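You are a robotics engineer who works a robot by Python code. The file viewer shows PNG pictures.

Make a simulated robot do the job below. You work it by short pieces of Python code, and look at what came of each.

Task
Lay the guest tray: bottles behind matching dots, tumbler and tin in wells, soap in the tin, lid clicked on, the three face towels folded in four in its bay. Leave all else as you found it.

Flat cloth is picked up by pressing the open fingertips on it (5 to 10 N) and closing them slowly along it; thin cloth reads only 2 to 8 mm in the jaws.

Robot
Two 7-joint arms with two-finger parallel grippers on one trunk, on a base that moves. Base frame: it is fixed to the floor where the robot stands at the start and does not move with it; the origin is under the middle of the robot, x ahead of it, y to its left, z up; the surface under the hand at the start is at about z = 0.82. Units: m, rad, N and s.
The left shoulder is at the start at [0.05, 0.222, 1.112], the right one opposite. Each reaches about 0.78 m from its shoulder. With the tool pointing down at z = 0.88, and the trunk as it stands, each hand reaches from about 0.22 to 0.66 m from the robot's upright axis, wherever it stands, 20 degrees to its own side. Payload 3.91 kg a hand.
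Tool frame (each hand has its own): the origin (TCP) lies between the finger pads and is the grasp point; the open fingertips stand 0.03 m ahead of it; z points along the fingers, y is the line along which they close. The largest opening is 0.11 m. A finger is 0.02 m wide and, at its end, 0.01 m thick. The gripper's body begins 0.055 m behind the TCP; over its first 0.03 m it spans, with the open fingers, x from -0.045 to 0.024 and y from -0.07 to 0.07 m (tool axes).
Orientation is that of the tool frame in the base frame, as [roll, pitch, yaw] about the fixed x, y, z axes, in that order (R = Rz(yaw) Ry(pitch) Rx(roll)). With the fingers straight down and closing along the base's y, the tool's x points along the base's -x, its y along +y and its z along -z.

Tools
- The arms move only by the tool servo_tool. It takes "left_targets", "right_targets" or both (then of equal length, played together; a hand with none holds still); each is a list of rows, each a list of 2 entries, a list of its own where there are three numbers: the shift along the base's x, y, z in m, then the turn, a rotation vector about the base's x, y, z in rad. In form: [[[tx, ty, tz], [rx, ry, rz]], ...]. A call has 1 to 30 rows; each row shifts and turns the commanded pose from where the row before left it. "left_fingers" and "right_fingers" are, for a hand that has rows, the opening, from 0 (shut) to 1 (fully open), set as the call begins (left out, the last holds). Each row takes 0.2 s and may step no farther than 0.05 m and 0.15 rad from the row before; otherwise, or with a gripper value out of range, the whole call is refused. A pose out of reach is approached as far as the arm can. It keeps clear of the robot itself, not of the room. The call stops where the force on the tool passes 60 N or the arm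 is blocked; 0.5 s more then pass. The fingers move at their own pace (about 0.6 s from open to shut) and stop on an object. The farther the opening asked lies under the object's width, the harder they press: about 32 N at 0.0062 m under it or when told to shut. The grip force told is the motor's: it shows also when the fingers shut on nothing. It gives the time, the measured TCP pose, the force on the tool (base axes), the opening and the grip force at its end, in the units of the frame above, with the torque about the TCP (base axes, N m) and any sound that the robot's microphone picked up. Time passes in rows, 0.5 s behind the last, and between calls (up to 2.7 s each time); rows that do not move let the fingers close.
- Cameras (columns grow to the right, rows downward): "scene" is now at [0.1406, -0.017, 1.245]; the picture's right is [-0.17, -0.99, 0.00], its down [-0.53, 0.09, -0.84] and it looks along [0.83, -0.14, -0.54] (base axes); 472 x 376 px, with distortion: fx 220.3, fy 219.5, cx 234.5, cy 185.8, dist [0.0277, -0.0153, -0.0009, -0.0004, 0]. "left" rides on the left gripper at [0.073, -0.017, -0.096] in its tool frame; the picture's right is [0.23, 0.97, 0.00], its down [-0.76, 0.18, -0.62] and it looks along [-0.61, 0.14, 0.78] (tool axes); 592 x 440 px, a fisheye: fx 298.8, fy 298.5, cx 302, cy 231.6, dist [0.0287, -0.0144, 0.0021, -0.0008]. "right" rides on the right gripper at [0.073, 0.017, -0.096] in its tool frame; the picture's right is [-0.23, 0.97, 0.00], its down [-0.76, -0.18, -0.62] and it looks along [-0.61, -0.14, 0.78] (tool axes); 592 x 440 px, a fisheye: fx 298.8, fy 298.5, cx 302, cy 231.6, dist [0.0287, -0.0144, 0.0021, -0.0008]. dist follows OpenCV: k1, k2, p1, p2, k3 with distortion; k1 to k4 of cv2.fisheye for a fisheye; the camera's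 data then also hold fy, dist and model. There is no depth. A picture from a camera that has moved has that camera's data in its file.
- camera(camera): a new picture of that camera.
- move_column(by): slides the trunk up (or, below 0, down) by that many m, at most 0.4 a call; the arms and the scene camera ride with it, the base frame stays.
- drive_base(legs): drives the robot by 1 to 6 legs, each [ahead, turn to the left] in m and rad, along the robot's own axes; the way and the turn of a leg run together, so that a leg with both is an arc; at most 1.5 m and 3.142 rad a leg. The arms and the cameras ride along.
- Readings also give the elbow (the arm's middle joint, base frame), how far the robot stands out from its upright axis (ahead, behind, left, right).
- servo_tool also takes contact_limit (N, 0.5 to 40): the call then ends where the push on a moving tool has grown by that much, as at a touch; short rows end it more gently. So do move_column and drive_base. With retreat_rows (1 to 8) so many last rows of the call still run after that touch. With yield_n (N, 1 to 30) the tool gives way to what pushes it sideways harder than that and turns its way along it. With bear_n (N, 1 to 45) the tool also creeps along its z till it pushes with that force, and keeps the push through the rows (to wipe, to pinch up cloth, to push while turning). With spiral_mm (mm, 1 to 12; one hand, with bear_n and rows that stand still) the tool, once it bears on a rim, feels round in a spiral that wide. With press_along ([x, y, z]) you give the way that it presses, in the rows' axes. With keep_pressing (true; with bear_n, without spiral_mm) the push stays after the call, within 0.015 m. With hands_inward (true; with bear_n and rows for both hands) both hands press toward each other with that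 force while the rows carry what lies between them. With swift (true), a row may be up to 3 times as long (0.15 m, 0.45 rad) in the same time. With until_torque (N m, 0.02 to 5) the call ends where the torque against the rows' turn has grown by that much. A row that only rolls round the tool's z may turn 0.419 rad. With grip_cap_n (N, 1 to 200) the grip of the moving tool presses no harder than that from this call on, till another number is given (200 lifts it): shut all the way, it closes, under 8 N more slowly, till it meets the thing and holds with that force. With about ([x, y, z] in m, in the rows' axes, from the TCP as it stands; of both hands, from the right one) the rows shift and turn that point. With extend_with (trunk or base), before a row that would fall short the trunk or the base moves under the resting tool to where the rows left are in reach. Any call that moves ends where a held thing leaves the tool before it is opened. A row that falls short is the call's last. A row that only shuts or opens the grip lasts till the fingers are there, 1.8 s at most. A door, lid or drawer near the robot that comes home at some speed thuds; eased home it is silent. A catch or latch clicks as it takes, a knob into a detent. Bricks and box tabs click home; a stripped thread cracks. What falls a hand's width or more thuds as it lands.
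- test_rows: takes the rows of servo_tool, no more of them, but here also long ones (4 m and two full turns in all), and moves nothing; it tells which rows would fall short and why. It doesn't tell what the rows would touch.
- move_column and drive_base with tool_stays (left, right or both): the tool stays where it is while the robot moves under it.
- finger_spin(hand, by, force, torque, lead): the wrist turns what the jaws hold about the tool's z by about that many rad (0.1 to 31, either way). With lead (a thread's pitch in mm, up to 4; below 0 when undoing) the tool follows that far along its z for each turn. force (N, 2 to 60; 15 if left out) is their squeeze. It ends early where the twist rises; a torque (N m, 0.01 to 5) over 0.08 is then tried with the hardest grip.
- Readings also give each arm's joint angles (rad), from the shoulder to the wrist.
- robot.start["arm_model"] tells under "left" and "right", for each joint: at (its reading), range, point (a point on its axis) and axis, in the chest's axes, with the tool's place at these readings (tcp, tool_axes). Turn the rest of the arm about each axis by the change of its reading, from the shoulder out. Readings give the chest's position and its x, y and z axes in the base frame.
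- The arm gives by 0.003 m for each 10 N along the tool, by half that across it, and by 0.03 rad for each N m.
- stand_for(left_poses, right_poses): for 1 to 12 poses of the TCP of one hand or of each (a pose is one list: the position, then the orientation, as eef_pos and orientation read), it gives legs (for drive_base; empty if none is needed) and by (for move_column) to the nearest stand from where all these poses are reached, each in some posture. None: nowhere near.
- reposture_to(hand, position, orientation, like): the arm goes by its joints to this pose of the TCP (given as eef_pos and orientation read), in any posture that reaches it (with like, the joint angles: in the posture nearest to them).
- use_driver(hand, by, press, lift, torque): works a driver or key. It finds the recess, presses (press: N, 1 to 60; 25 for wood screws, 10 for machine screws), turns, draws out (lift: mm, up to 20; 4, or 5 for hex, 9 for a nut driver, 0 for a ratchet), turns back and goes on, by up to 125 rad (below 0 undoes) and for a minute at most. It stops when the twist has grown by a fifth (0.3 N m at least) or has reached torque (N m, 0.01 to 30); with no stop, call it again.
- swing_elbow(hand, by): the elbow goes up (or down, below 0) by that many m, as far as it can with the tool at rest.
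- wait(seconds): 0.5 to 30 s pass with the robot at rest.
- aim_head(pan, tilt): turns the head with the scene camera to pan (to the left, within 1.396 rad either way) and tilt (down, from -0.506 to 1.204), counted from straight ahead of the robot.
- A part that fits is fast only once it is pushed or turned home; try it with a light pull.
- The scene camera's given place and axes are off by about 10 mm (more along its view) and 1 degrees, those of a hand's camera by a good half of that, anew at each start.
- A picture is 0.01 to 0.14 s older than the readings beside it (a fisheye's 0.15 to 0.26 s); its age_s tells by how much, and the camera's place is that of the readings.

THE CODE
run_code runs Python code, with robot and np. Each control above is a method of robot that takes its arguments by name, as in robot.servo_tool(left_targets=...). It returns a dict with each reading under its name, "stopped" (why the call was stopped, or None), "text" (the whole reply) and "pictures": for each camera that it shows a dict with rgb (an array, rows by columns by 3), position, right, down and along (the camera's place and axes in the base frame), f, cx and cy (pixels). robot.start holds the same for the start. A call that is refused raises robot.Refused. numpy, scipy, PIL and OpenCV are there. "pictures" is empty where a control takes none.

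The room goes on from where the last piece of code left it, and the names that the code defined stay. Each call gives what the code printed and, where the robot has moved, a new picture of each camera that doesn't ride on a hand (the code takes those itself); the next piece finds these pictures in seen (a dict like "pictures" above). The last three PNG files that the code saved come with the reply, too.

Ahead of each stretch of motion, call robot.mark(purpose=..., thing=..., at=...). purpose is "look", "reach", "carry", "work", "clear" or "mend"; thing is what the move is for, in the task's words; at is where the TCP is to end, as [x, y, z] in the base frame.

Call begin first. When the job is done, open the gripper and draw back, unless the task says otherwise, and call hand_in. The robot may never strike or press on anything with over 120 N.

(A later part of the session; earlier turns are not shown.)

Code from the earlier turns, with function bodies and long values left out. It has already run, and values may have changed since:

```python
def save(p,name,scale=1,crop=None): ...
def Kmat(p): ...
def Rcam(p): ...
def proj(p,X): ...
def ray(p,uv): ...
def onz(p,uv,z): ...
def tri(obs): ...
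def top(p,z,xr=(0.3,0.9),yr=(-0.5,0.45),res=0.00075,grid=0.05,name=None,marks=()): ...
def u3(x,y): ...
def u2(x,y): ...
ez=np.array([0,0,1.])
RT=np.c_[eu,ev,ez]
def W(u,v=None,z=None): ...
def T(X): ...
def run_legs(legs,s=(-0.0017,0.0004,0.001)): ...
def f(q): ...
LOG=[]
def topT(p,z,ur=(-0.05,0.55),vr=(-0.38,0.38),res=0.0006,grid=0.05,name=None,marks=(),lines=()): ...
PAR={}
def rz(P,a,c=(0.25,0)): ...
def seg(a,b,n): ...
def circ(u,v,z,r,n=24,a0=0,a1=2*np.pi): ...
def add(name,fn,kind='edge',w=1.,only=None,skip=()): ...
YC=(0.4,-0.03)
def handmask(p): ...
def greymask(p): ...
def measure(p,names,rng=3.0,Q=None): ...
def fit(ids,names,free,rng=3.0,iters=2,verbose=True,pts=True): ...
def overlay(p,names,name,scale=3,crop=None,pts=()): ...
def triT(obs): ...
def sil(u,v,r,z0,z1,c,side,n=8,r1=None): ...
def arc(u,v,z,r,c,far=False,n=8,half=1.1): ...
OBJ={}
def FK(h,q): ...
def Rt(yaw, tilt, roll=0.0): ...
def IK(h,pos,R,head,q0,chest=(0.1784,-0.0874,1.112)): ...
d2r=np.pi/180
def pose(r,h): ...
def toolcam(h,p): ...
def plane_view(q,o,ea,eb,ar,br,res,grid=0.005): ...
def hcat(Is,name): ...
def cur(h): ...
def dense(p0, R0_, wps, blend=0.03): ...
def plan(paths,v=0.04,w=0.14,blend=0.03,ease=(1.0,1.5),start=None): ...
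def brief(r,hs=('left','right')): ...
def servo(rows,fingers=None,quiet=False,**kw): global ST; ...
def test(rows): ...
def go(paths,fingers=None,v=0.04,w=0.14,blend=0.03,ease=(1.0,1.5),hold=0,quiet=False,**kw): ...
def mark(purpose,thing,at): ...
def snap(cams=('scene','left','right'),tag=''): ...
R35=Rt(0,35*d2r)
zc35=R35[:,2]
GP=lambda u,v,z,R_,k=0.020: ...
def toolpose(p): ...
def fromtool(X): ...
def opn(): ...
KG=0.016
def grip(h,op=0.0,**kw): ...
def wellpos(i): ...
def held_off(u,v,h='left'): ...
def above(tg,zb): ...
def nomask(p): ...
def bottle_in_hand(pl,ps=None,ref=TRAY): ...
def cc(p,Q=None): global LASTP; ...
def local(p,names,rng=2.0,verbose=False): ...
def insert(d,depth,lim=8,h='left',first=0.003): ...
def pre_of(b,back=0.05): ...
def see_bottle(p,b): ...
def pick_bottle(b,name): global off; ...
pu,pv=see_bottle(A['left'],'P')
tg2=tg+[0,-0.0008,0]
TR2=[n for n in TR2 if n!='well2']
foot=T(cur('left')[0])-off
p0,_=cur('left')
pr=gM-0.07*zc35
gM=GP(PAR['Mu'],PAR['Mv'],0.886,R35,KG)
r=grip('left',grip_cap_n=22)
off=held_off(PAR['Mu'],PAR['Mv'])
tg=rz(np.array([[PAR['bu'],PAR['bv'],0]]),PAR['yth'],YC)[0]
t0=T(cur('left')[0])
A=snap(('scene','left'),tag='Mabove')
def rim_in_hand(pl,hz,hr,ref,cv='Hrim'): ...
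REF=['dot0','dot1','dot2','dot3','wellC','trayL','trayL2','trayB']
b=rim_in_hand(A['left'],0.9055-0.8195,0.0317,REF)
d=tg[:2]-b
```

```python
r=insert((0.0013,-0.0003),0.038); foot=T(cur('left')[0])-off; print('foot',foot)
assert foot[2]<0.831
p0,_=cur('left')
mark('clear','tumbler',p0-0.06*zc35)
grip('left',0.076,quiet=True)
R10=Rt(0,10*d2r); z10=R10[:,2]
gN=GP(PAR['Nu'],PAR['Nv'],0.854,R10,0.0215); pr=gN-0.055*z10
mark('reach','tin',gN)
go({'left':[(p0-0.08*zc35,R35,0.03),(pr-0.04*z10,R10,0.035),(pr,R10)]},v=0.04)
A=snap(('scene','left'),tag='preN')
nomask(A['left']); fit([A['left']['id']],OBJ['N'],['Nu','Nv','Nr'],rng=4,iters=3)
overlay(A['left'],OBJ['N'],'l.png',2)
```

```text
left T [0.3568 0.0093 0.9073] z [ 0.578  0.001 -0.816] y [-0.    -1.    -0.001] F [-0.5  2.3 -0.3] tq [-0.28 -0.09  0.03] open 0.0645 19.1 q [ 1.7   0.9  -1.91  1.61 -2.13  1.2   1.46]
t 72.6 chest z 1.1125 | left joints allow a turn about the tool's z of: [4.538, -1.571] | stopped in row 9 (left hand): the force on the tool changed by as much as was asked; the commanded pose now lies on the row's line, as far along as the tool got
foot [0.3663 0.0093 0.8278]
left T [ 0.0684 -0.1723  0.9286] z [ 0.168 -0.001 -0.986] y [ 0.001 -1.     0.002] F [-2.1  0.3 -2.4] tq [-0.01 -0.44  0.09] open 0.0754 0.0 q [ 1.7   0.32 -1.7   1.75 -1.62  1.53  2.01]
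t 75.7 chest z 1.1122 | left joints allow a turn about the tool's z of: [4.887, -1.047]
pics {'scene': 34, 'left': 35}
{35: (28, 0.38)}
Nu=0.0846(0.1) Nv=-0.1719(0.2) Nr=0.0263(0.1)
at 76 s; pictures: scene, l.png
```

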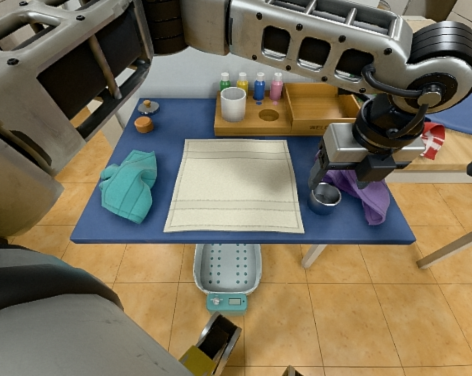

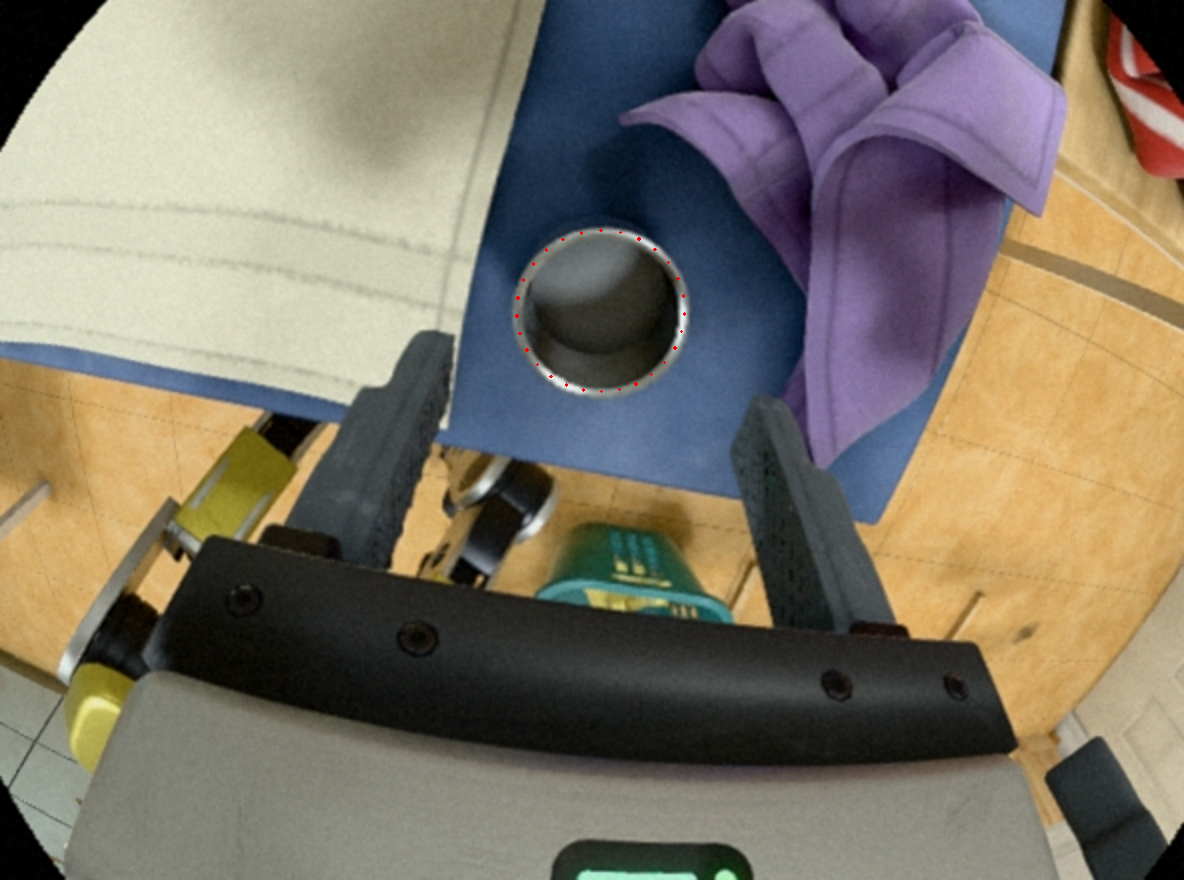

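```python
PAR.update(Nu=0.084,Nv=-0.1722)
gN=GP(PAR['Nu'],PAR['Nv'],0.854,R10,0.0215)
go({'left':[(gN-0.03*z10,R10),(gN,R10)]},v=0.025,quiet=True)
r=grip('left'); off=held_off(PAR['Nu'],PAR['Nv'])
assert 0.048<r['left_opening']<0.06
tg=rz(np.array([[PAR['cu'],PAR['cv'],0]]),PAR['yth'],YC)[0]; t0=T(cur('left')[0])
mark('carry','tin',above(tg,0.828))
go({'left':[(W(t0+[0,0.005,0.065]),R10,0.02),(above((0.25,-0.10),0.89),R10,0.06),(above(tg,0.878),R10,0.018),(above(tg,0.859),R10)]},v=0.038)
A=snap(('scene','left'),tag='Nabove')
REF=['dot0','dot1','dot2','dot3','trayL','trayF']
b=rim_in_hand(A['left'],0.8604-0.8195,0.0265,REF); d=tg[:2]-b; print('to go',d)
overlay(A['left'],REF+['Hrim','wellC'],'l.png',2.5,crop=(40,0,580,360))
```

```text
left T [ 0.0805 -0.1721  0.8754] z [ 0.177  0.001 -0.984] y [ 0.001 -1.    -0.   ] F [-1.2 -0.8 -1.2] tq [ 0.18 -0.22  0.11] open 0.0546 20.0 q [ 1.6   0.32 -1.77  1.72 -1.73  1.45  2.  ]
t 77.8 chest z 1.1122 | left joints allow a turn about the tool's z of: [4.887, -1.047]
left T [ 0.3603 -0.0886  0.9147] z [ 0.17  -0.003 -0.985] y [-0.008 -1.     0.002] F [-1.3  0.9 -0.2] tq [-0.13 -0.11  0.18] open 0.0546 20.5 q [ 1.6   0.46 -1.7   0.87 -1.62  1.41  0.98]
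t 80.5 chest z 1.1127 | left joints allow a turn about the tool's z of: [3.84, -1.92]
pics {'scene': 36, 'left': 37}
{37: (32, 0.4)}
Hu=0.3629(0.1) Hv=-0.0885(0.1) Hr=0.0269(0.1)
expected [ 0.3638 -0.0886  0.859 ] camera shift [0.     0.0016 0.0006] seen by hand [ 0.3629 -0.0885]
to go [ 0.0006 -0.0003]
at 80 s; pictures: scene, l.png
```

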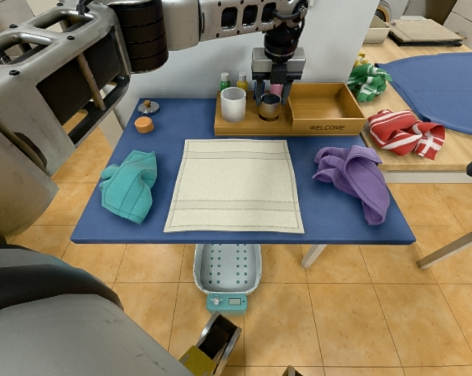

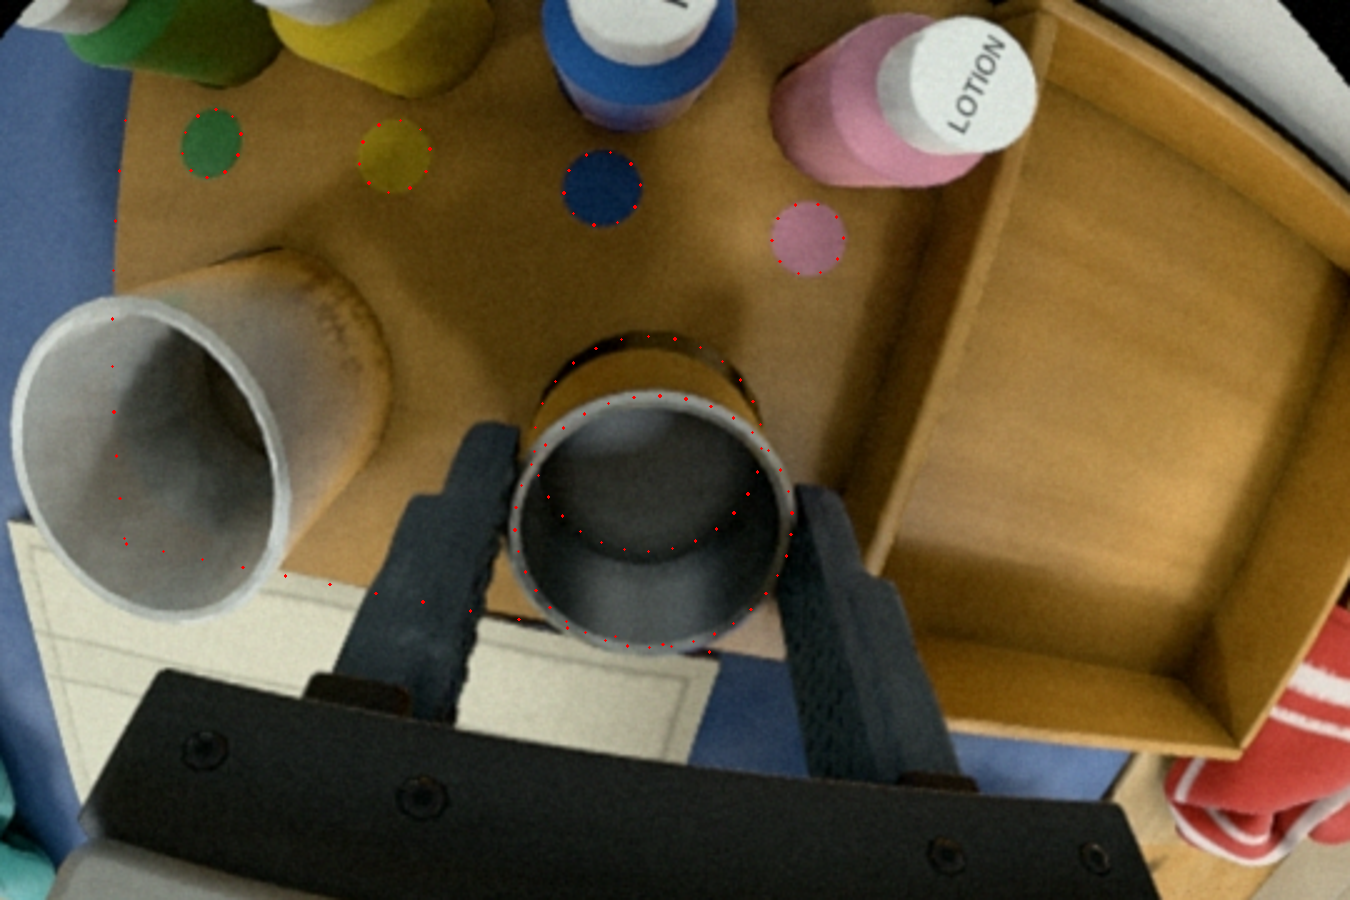

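```python
r=insert((0.0011,-0.0003),0.037); foot=T(cur('left')[0])-off; print('foot',foot)
assert foot[2]<0.832
TINFOOT=foot.copy()
PAR.update(Su=0.3455,Sv=0.2585,Sr=0.0222,Sz=0.841)
fit([14,15,19,31,10,18,34],OBJ['S'],['Su','Sv','Sr','Sz'],rng=2.5,iters=3)
p0,_=cur('left')
mark('clear','tin',p0+0.08*ez)
grip('left',0.063,quiet=True)
RV=Rt(0,0); TIP=0.0265
gS=W(PAR['Su'],PAR['Sv'],0.8345+TIP); pr=gS+0.05*ez
mark('reach','soap',gS)
go({'left':[(p0+[0,0,0.09],R10,0.02),(W(0.34,0.12,0.975),Rt(0,4*d2r),0.04),(pr+0.04*ez,RV,0.03),(pr,RV)]},v=0.04)
A=snap(('scene','left'),tag='preS')
overlay(A['left'],OBJ['S']+OBJ['L'],'l.png',2)
hcat([overlay(LOG[15],OBJ['S'],None,6,crop=(160,25,265,130)),overlay(LOG[31],OBJ['S'],None,6,crop=(70,190,175,295))],'l2.png')
```

```text
left T [ 0.3621 -0.0893  0.8834] z [ 0.172 -0.003 -0.985] y [-0.008 -1.     0.002] F [ 0.6 -0.8  2.1] tq [-0.03 -0.08  0.21] open 0.0546 21.1 q [ 1.55  0.45 -1.7   0.84 -1.63  1.35  0.98]
t 82.9 chest z 1.1127 | left joints allow a turn about the tool's z of: [3.84, -1.92] | stopped in row 8 (left hand): the force on the tool changed by as much as was asked; the commanded pose now lies on the row's line, as far along as the tool got
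foot [ 0.3655 -0.0893  0.8277]
{14: (24, 0.46), 15: (24, 0.41), 19: (24, 0.55), 31: (15, 0.71), 10: (24, 0.72), 18: (24, 0.76), 34: (24, 0.76)}
Su=0.3444(0.2) Sv=0.2575(0.1) Sr=0.0223(0.1) Sz=0.8446(0.4)
left T [0.3436 0.2576 0.9112] z [-0.002  0.006 -1.   ] y [-0.001 -1.    -0.006] F [-1.3 -0.7  0. ] tq [ 0.05 -0.14  0.27] open 0.0627 0.0 q [ 1.61  1.34 -1.66  1.29 -1.55  1.53  0.52]
t 86.4 chest z 1.1127 | left joints allow a turn about the tool's z of: [3.491, -2.443]
pics {'scene': 38, 'left': 39}
at 86 s; pictures: scene, l.png, l2.png
```

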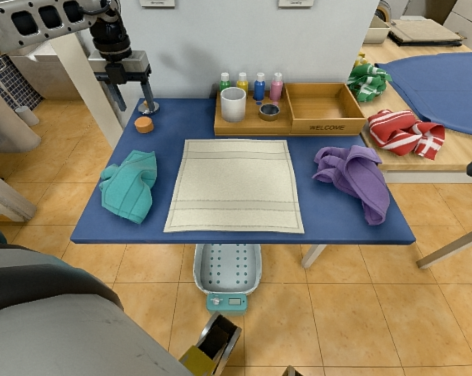

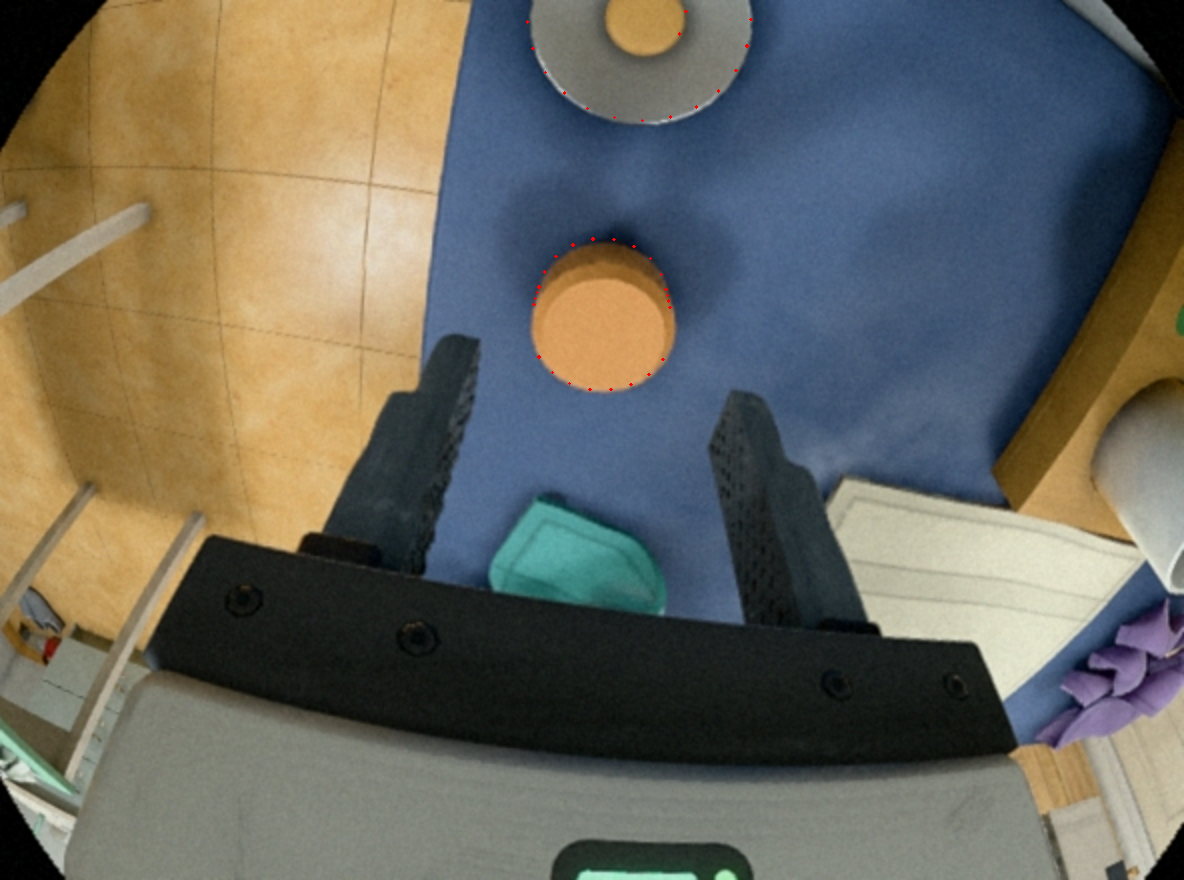

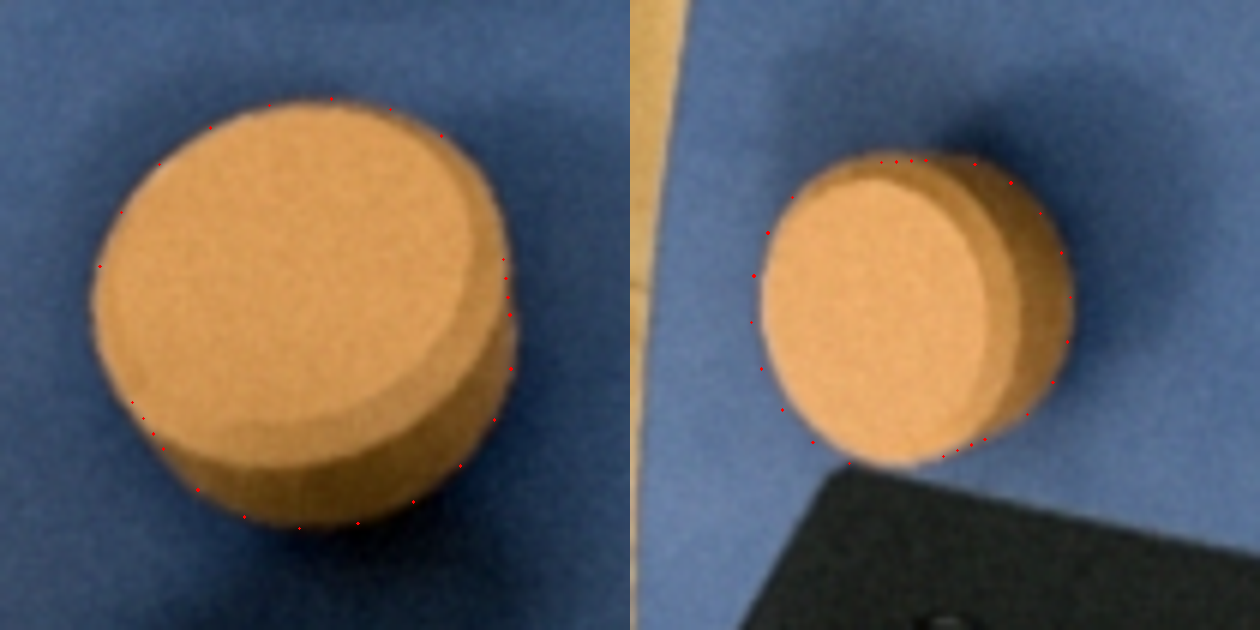

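```python
PAR.update(Su=0.344,Sv=0.2572)
gS=W(PAR['Su'],PAR['Sv'],0.835+TIP)
go({'left':[(gS+0.025*ez,RV),(gS,RV)]},v=0.022,quiet=True)
r=grip('left',grip_cap_n=15); off=held_off(PAR['Su'],PAR['Sv'])
assert 0.040<r['left_opening']<0.05
tg=TINFOOT+[-0.0005,0,0]; t0=T(cur('left')[0])
mark('carry','soap',above(tg,0.857))
go({'left':[(W(t0+[0,-0.01,0.07]),RV,0.03),(above((0.345,0.10),0.94),RV,0.05),(above((0.358,-0.04),0.94),RV,0.03),(above(tg,0.915),RV,0.02),(above(tg,0.877),RV)]},v=0.038)
A=snap(('scene','left'),tag='Sabove')
pl=A['left']; nomask(pl)
PAR.update(Nu=tg[0],Nv=tg[1],Nz=0.8686,Nr=0.0265)
overlay(pl,['Ntop'],'l.png',4,crop=(150,60,480,300))
```

```text
left T [0.3447 0.2572 0.8617] z [ 0.    -0.004 -1.   ] y [ 0.001 -1.     0.004] F [-0.4 -1.3 -1. ] tq [0.29 0.03 0.02] open 0.0437 15.3 q [ 1.5   1.32 -1.7   1.26 -1.52  1.37  0.51]
t 89.2 chest z 1.1167 | left joints allow a turn about the tool's z of: [3.491, -2.443]
left T [ 0.3656 -0.0894  0.9189] z [ 0.    -0.004 -1.   ] y [ 0.001 -1.     0.004] F [ 0.1 -0.7 -1.9] tq [ 0.18 -0.07  0.21] open 0.0437 15.7 q [ 1.58  0.28 -1.64  0.42 -1.5   1.55  0.72]
t 92.4 chest z 1.113 | left joints allow a turn about the tool's z of: [3.665, -2.269]
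pics {'scene': 40, 'left': 41}
at 92 s; pictures: scene, l.png
```

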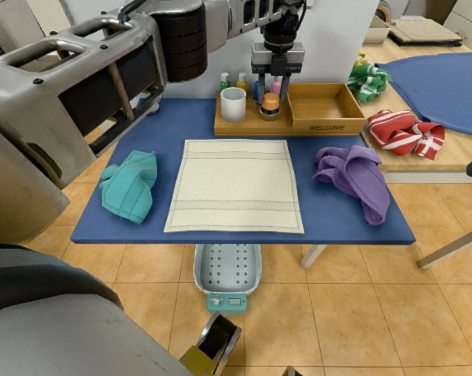

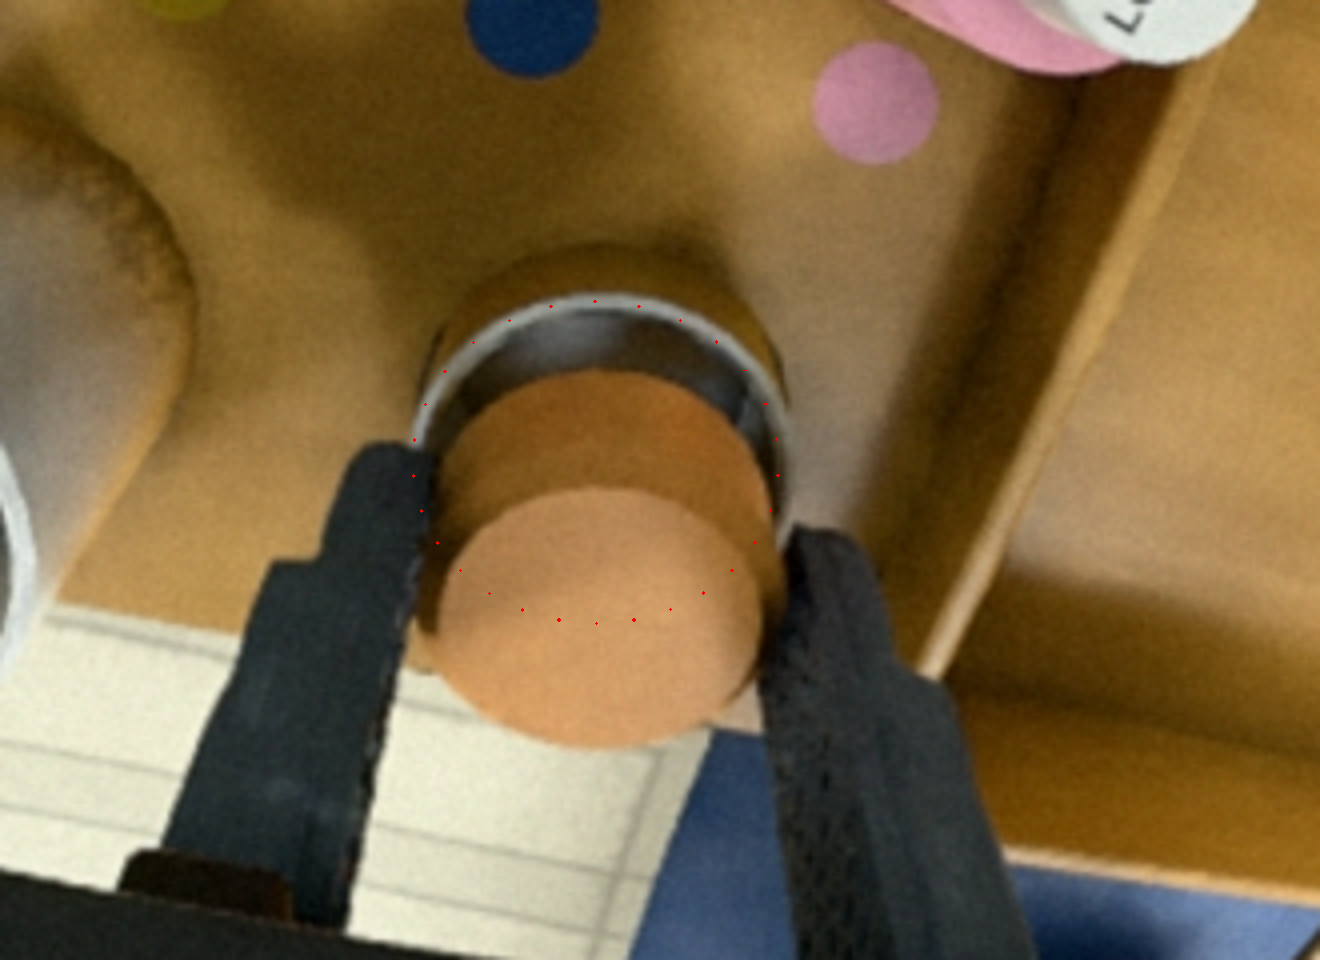

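```python
r=insert((0.0,-0.0008),0.022,lim=6); foot=T(cur('left')[0])-off; print('foot',foot)
assert foot[2]<0.859
p0,_=cur('left')
mark('clear','soap',p0+0.08*ez)
grip('left',0.054,quiet=True)
A=snap(('left',),tag='Sin')
pl=A['left']; nomask(pl); fit([pl['id']],['Ntop'],['Nu','Nv'],rng=4,iters=3)
overlay(pl,['Ntop'],'l.png',4,crop=(150,60,480,300))
# lid: fit its knob from the close views so far
PAR.update(Lu=0.4368,Lv=0.2678,Kz=0.8495,Kr=0.0098)
add('Kcirc',lambda Q,c:circ(Q['Lu'],Q['Lv'],Q['Kz'],Q['Kr'],16))
for k in (17,19,31,39): nomask(LOG[k])
fit([17,19,31,39],['Ltop','Kcirc'],['Lu','Lv','Lz','Lr','Kz','Kr'],rng=2,iters=3)
hcat([overlay(LOG[17],['Ltop','Kcirc'],None,8,crop=(8,148,78,232)),overlay(LOG[31],['Ltop','Kcirc'],None,8,crop=(92,98,168,182))],'l2.png')
```

```text
left T [ 0.3654 -0.0899  0.8983] z [ 0.    -0.004 -1.   ] y [ 0.001 -1.     0.004] F [-0.7  0.2  1.3] tq [ 0.06 -0.09  0.08] open 0.0437 16.1 q [ 1.54  0.27 -1.64  0.4  -1.51  1.51  0.71]
t 93.8 chest z 1.113 | left joints allow a turn about the tool's z of: [3.665, -2.269]
foot [ 0.3647 -0.0899  0.8563]
pics {'left': 42}
{42: (25, 0.62)}
Nu=0.3647(0.1) Nv=-0.0886(0.2)
{17: (39, 0.16), 19: (19, 0.24), 31: (36, 1.13), 39: (22, 0.09)}
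Lu=0.4365(0.1) Lv=0.2673(0.1) Lz=0.8320(0.2) Lr=0.0307(0.1) Kz=0.8492(0.3) Kr=0.0097(0.1)
at 94 s; pictures: scene, l.png, l2.png
```

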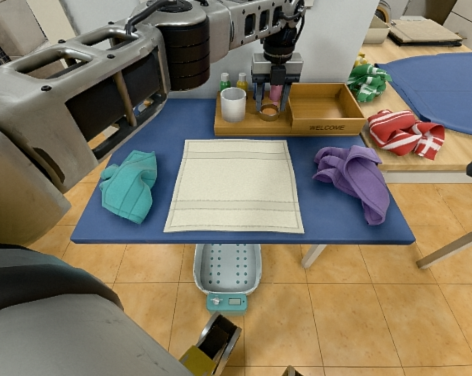

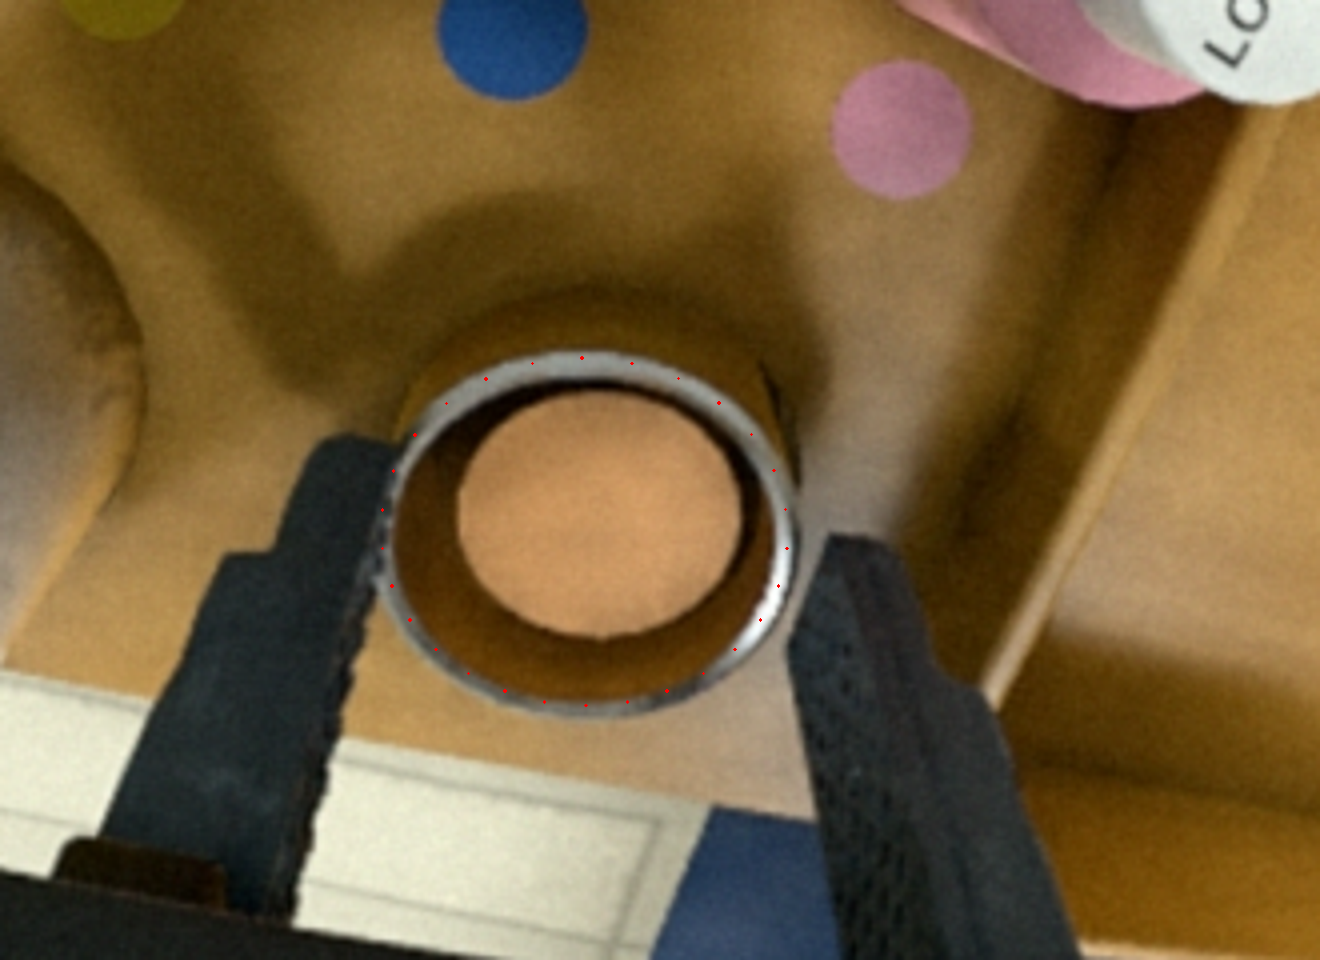

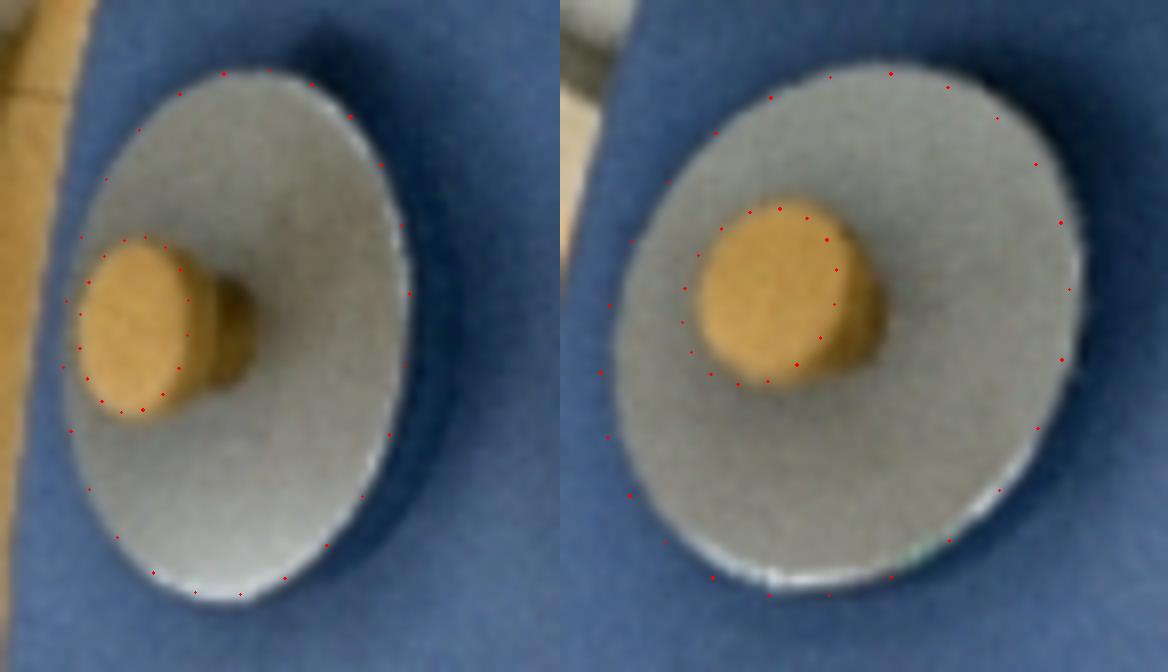

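```python
R25=Rt(0,25*d2r); z25=R25[:,2]
def lid_tcp(): return W(PAR['Lu']+0.005,PAR['Lv'],0.838)-TIP*z25
gL=lid_tcp(); pr=gL-0.05*z25; p0,_=cur('left')
mark('reach','lid',gL)
go({'left':[(p0+[0,0,0.08],RV,0.02),(W(0.365,0.10,0.985),Rt(0,18*d2r),0.04),(pr-0.04*z25,R25,0.03),(pr,R25)]},v=0.04)
A=snap(('scene','left'),tag='preL'); pl=A['left']; nomask(pl)
fit([pl['id']],['Ltop','Kcirc'],['Lu','Lv','Lr','Kr'],rng=4,iters=3)
overlay(pl,['Ltop','Kcirc'],'l.png',2)
```

```text
left T [0.4094 0.2675 0.9057] z [ 0.421  0.003 -0.907] y [ 0.001 -1.    -0.003] F [-2.2 -1.9  1. ] tq [ 0.08 -0.27  0.4 ] open 0.0538 0.0 q [ 1.62  1.4  -1.74  1.36 -1.78  1.08  0.61]
t 97.7 chest z 1.1128 | left joints allow a turn about the tool's z of: [3.491, -2.269]
pics {'scene': 43, 'left': 44}
{44: (40, 0.11)}
Lu=0.4368(0.1) Lv=0.2669(0.1) Lr=0.0312(0.1) Kr=0.0098(0.1)
at 98 s; pictures: scene, l.png
```

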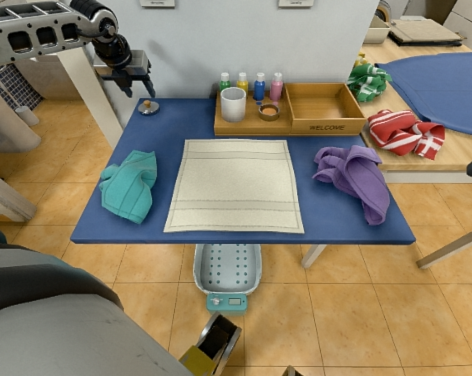

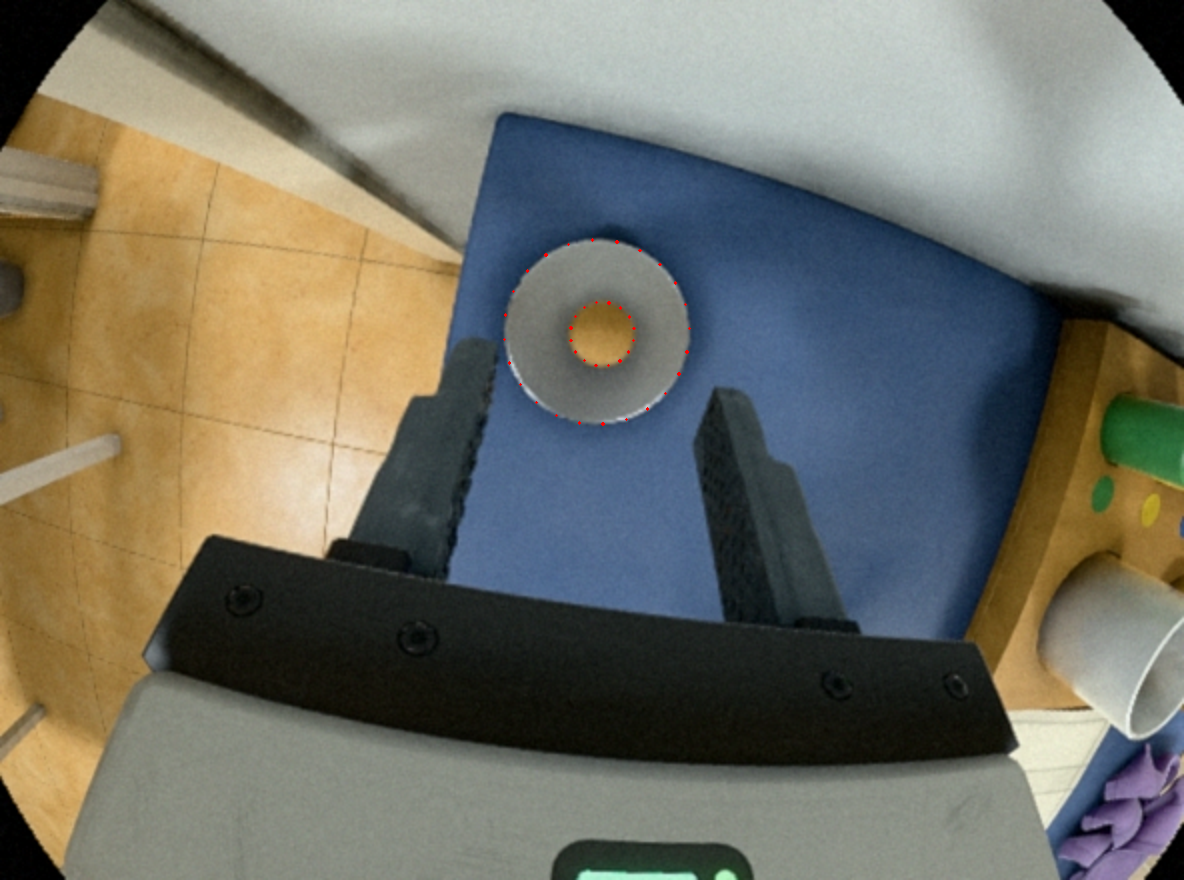

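```python
gL=W(PAR['Lu']+0.005,PAR['Lv'],0.8392)-TIP*z25
go({'left':[(gL-0.025*z25,R25),(gL,R25)]},fingers={'left':0.036},v=0.02,quiet=True)
r=grip('left',grip_cap_n=200); off=held_off(PAR['Lu'],PAR['Lv'])
assert 0.012<r['left_opening']<0.023
A=snap(('left',),tag='Lgrip')
tg=np.array([0.3645,-0.0892,0]); t0=T(cur('left')[0])
mark('carry','lid',above(tg,0.86))
go({'left':[(W(t0+[-0.01,-0.005,0.07]),R25,0.03),(above((0.375,0.11),0.94),R25,0.05),(above((0.362,-0.045),0.94),R25,0.03),(above(tg,0.915),R25,0.02),(above(tg,0.877),R25)]},v=0.038)
A=snap(('scene','left'),tag='Labove'); pl=A['left']
add('Hlid',lambda Q,c:circ(Q['Hu'],Q['Hv'],Q['Hz'],Q['Hr'],36))
b=rim_in_hand(pl,0.0125,0.031,REF,'Hlid')
hcat([overlay(pl,REF+['Hlid'],None,2.5,crop=(100,0,500,330)),overlay(A['scene'],[],None,10,crop=(245,60,295,142))],'l.png')
```

```text
left T [0.4312 0.2664 0.8642] z [ 0.426 -0.002 -0.905] y [ 0.001 -1.     0.003] F [-1.7  1.   0.2] tq [-0.09 -0.29  0.16] open 0.0182 32.0 q [ 1.55  1.3  -1.82  1.2  -1.71  0.93  0.57]
t 99.4 chest z 1.1142 | left joints allow a turn about the tool's z of: [3.491, -2.443]
pics {'left': 45}
left T [ 0.3583 -0.0887  0.9208] z [ 0.418 -0.002 -0.909] y [ 0.001 -1.     0.003] F [-2.  -0.9 -0.7] tq [ 0.03 -0.27  0.21] open 0.0179 32.2 q [ 1.64  0.57 -1.77  1.19 -1.87  1.3   1.27]
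t 102.7 chest z 1.1134 | left joints allow a turn about the tool's z of: [4.189, -1.745]
pics {'scene': 46, 'left': 47}
{47: (28, 0.18)}
Hu=0.3625(0.1) Hv=-0.0880(0.1) Hr=0.0314(0.1)
expected [ 0.3639 -0.0887  0.8763] camera shift [-0.0006  0.0014  0.0012] seen by hand [ 0.3625 -0.088 ]
at 103 s; pictures: scene, l.png
```

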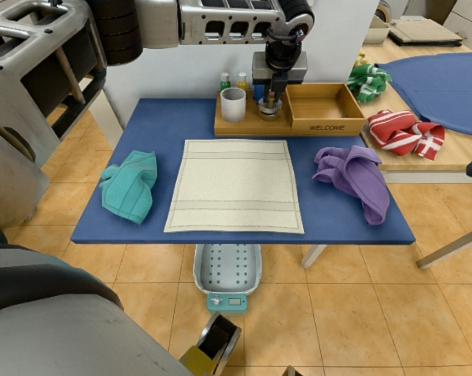

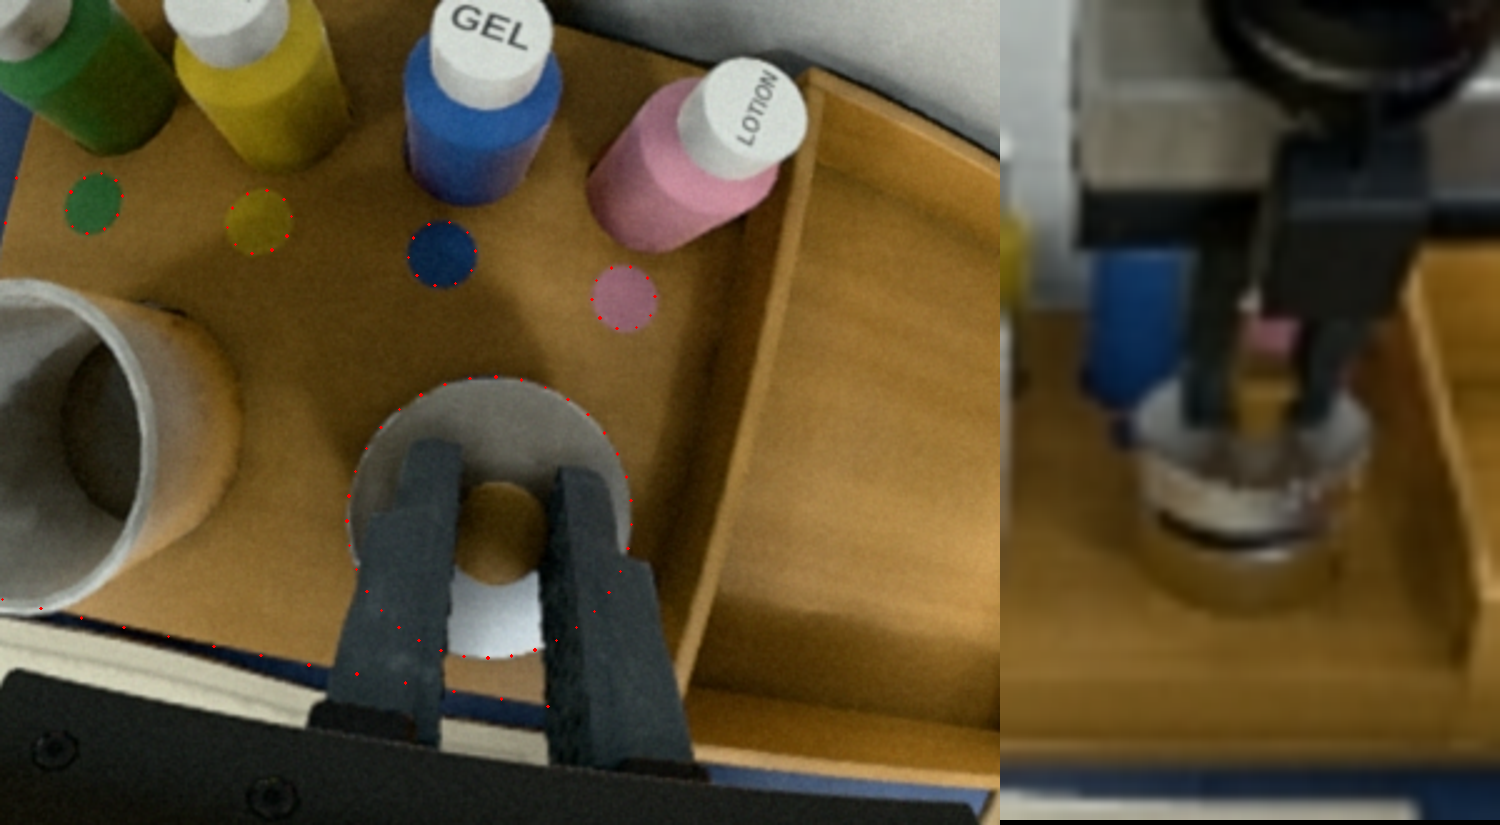

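```python
for k in (41,42):
    p=LOG[k]; nomask(p); print(local(p,['dot0','dot1','dot2','dot3','trayF'],rng=4))
    PAR.update(Nu=0.3647,Nv=-0.0886,Nz=0.8686,Nr=0.0268); PAR['Nro']=0.028
    add('Nout',lambda Q,c:circ(Q['Nu'],Q['Nv'],Q['Nz'],Q['Nro'],36))
    fit([k],['Nout'],['Nu','Nv','Nro'],rng=1.5,iters=3)
for k in (38,43):
    p=LOG[k]; nomask(p); PAR['Nr']=0.0265; fit([k],['Ntop'],['Nu','Nv'],rng=1.5,iters=3)
hcat([overlay(LOG[k],[],None,4,crop=(225,135,375,285)) for k in (45,47)],'l.png')
```

```text
[-0.0011  0.0019 -0.0001]
{41: (19, 0.11)}
Nu=0.3637(0.2) Nv=-0.0885(0.1) Nro=0.0282(0.2)
[-0.0012  0.0012 -0.0001]
{42: (25, 0.53)}
Nu=0.3648(0.2) Nv=-0.0885(0.1) Nro=0.0271(0.1)
{38: (28, 0.22)}
Nu=0.3673(1.0) Nv=-0.0900(0.5)
{43: (28, 0.23)}
Nu=0.3699(0.8) Nv=-0.0889(0.7)
at 103 s; pictures: l.png
```

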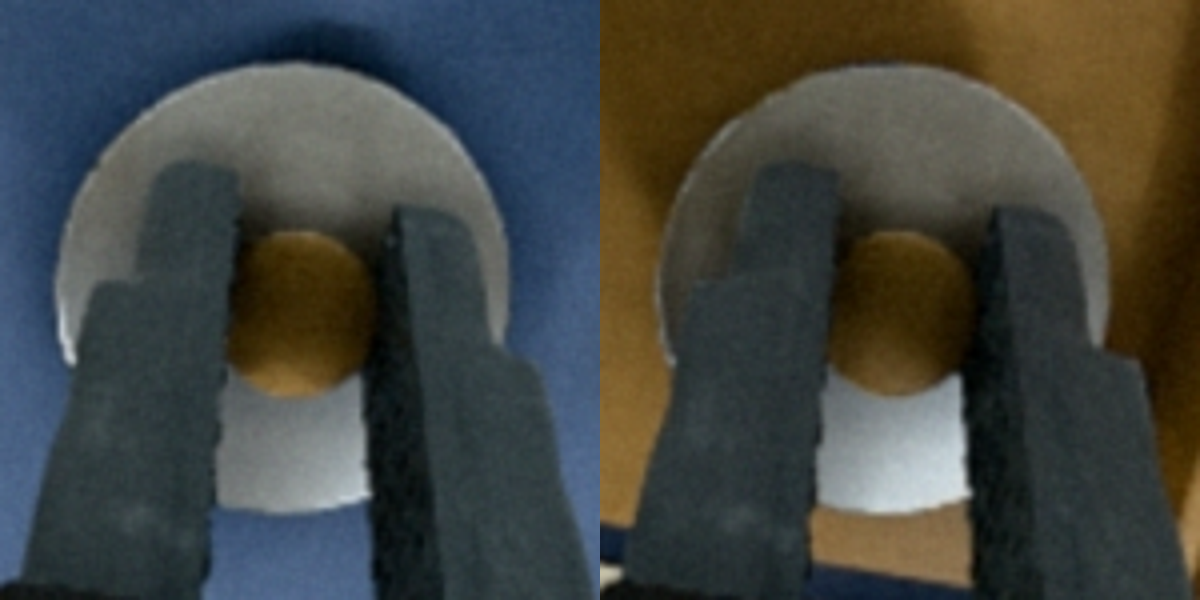

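```python
p0,R_=cur('left'); Rg=pose(LOG[45]['st'],'left')[1]
dd=RT@np.array([0.0012,-0.0005,0])
mark('work','lid',p0+dd-0.018*ez)
r=go({'left':[(p0+dd-0.003*ez,Rg,0),(p0+dd-0.02*ez,Rg)]},v=0.003,ease=(0.5,0.5),contact_limit=7)
print('foot',T(cur('left')[0])-off)
A=snap(('scene','left'),tag='Ltouch')
hcat([overlay(A['left'],[],None,4,crop=(205,115,395,305)),overlay(A['scene'],[],None,10,crop=(245,65,295,140))],'l.png')
```

```text
left T [ 0.3607 -0.0895  0.9104] z [ 0.424 -0.002 -0.906] y [ 0.001 -1.     0.003] F [-1.2  0.6 -1.4] tq [-0.16 -0.26  0.22] open 0.0179 31.9 q [ 1.62  0.56 -1.77  1.18 -1.89  1.27  1.28]
t 104.7 chest z 1.1132 | left joints allow a turn about the tool's z of: [4.189, -1.745] | stopped in row 8 (left hand): the force on the tool changed by as much as was asked; the commanded pose now lies on the row's line, as far along as the tool got
foot [ 0.3663 -0.0895  0.8659]
pics {'scene': 48, 'left': 49}
at 105 s; pictures: scene, l.png
```

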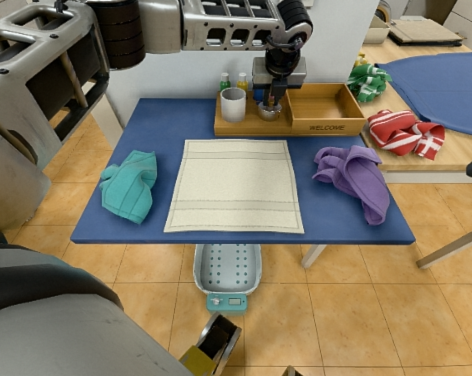

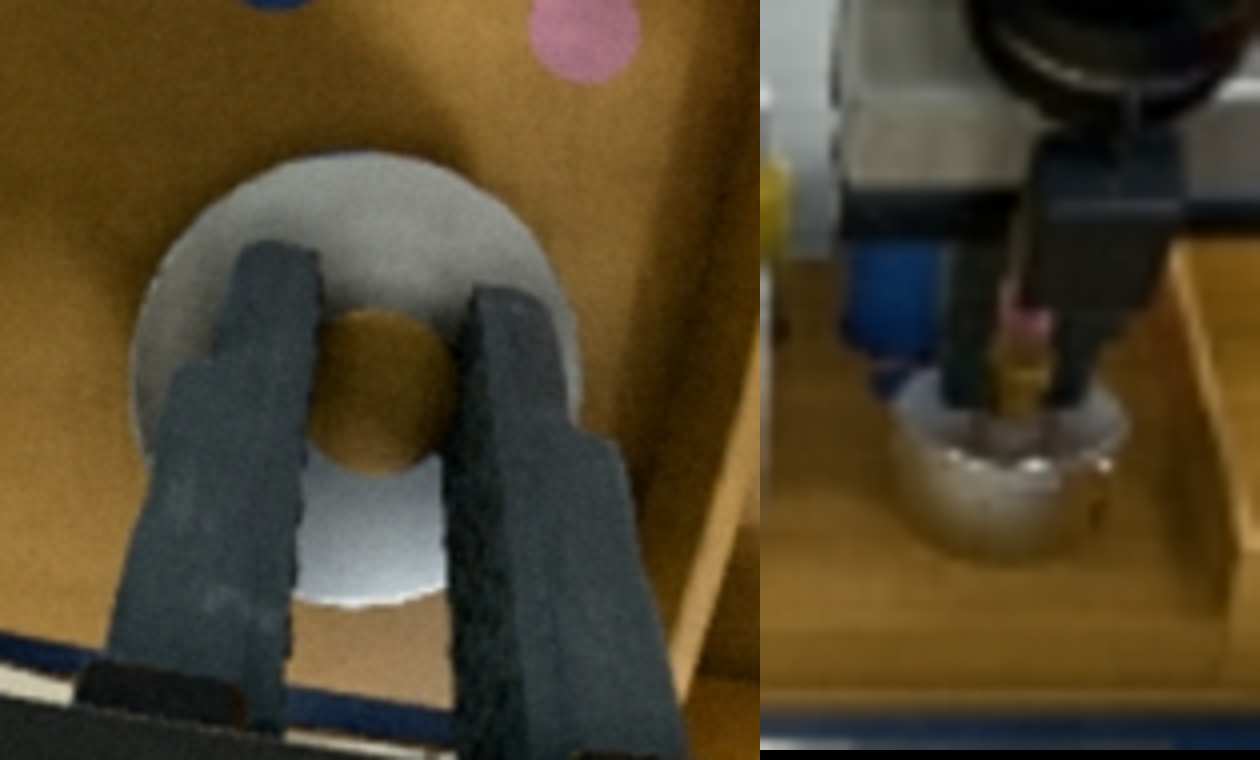

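```python
Z=[[0,0,0],[0,0,0]]
r=servo({'left':[Z]*6},bear_n=25,press_along=[0,0,-1])
print('foot',T(cur('left')[0])-off); print(r['text'][-400:])
A=snap(('scene','left'),tag='Lpress')
hcat([overlay(A['left'],[],None,4,crop=(205,115,395,305)),overlay(A['scene'],[],None,10,crop=(245,65,295,140))],'l.png')
```

```text
left T [ 0.3593 -0.0895  0.9035] z [ 0.441 -0.007 -0.897] y [ 0.003 -1.     0.01 ] F [-3.2  2.6 24.6] tq [ 0.13 -0.21  0.39] open 0.0182 31.6 q [ 1.6   0.56 -1.77  1.19 -1.92  1.25  1.3 ]
t 106.2 chest z 1.1135 | left joints allow a turn about the tool's z of: [4.189, -1.745] | heard: snap
foot [ 0.3649 -0.0895  0.859 ]
, -0.563, 1.162]
left joints allow a turn about the tool's z of: [4.189, -1.745]
trunk travel left (down, up): [-0.355, 0.127]
robot x, y, heading: [0.1811, -0.0847, -0.411]
stands out: [0.65, 0.29, 0.43, 0.46]
chest position: [0.1759, -0.0871, 1.1135]
chest axes: [[0.9147, -0.4042, 0.0029], [0.4042, 0.9147, 0.0009], [-0.003, 0.0003, 1.0]]
head pan, tilt: [0.579, 0.901]
heard: snap
stops so far: 2
pics {'scene': 50, 'left': 51}
at 106 s; pictures: scene, l.png
```

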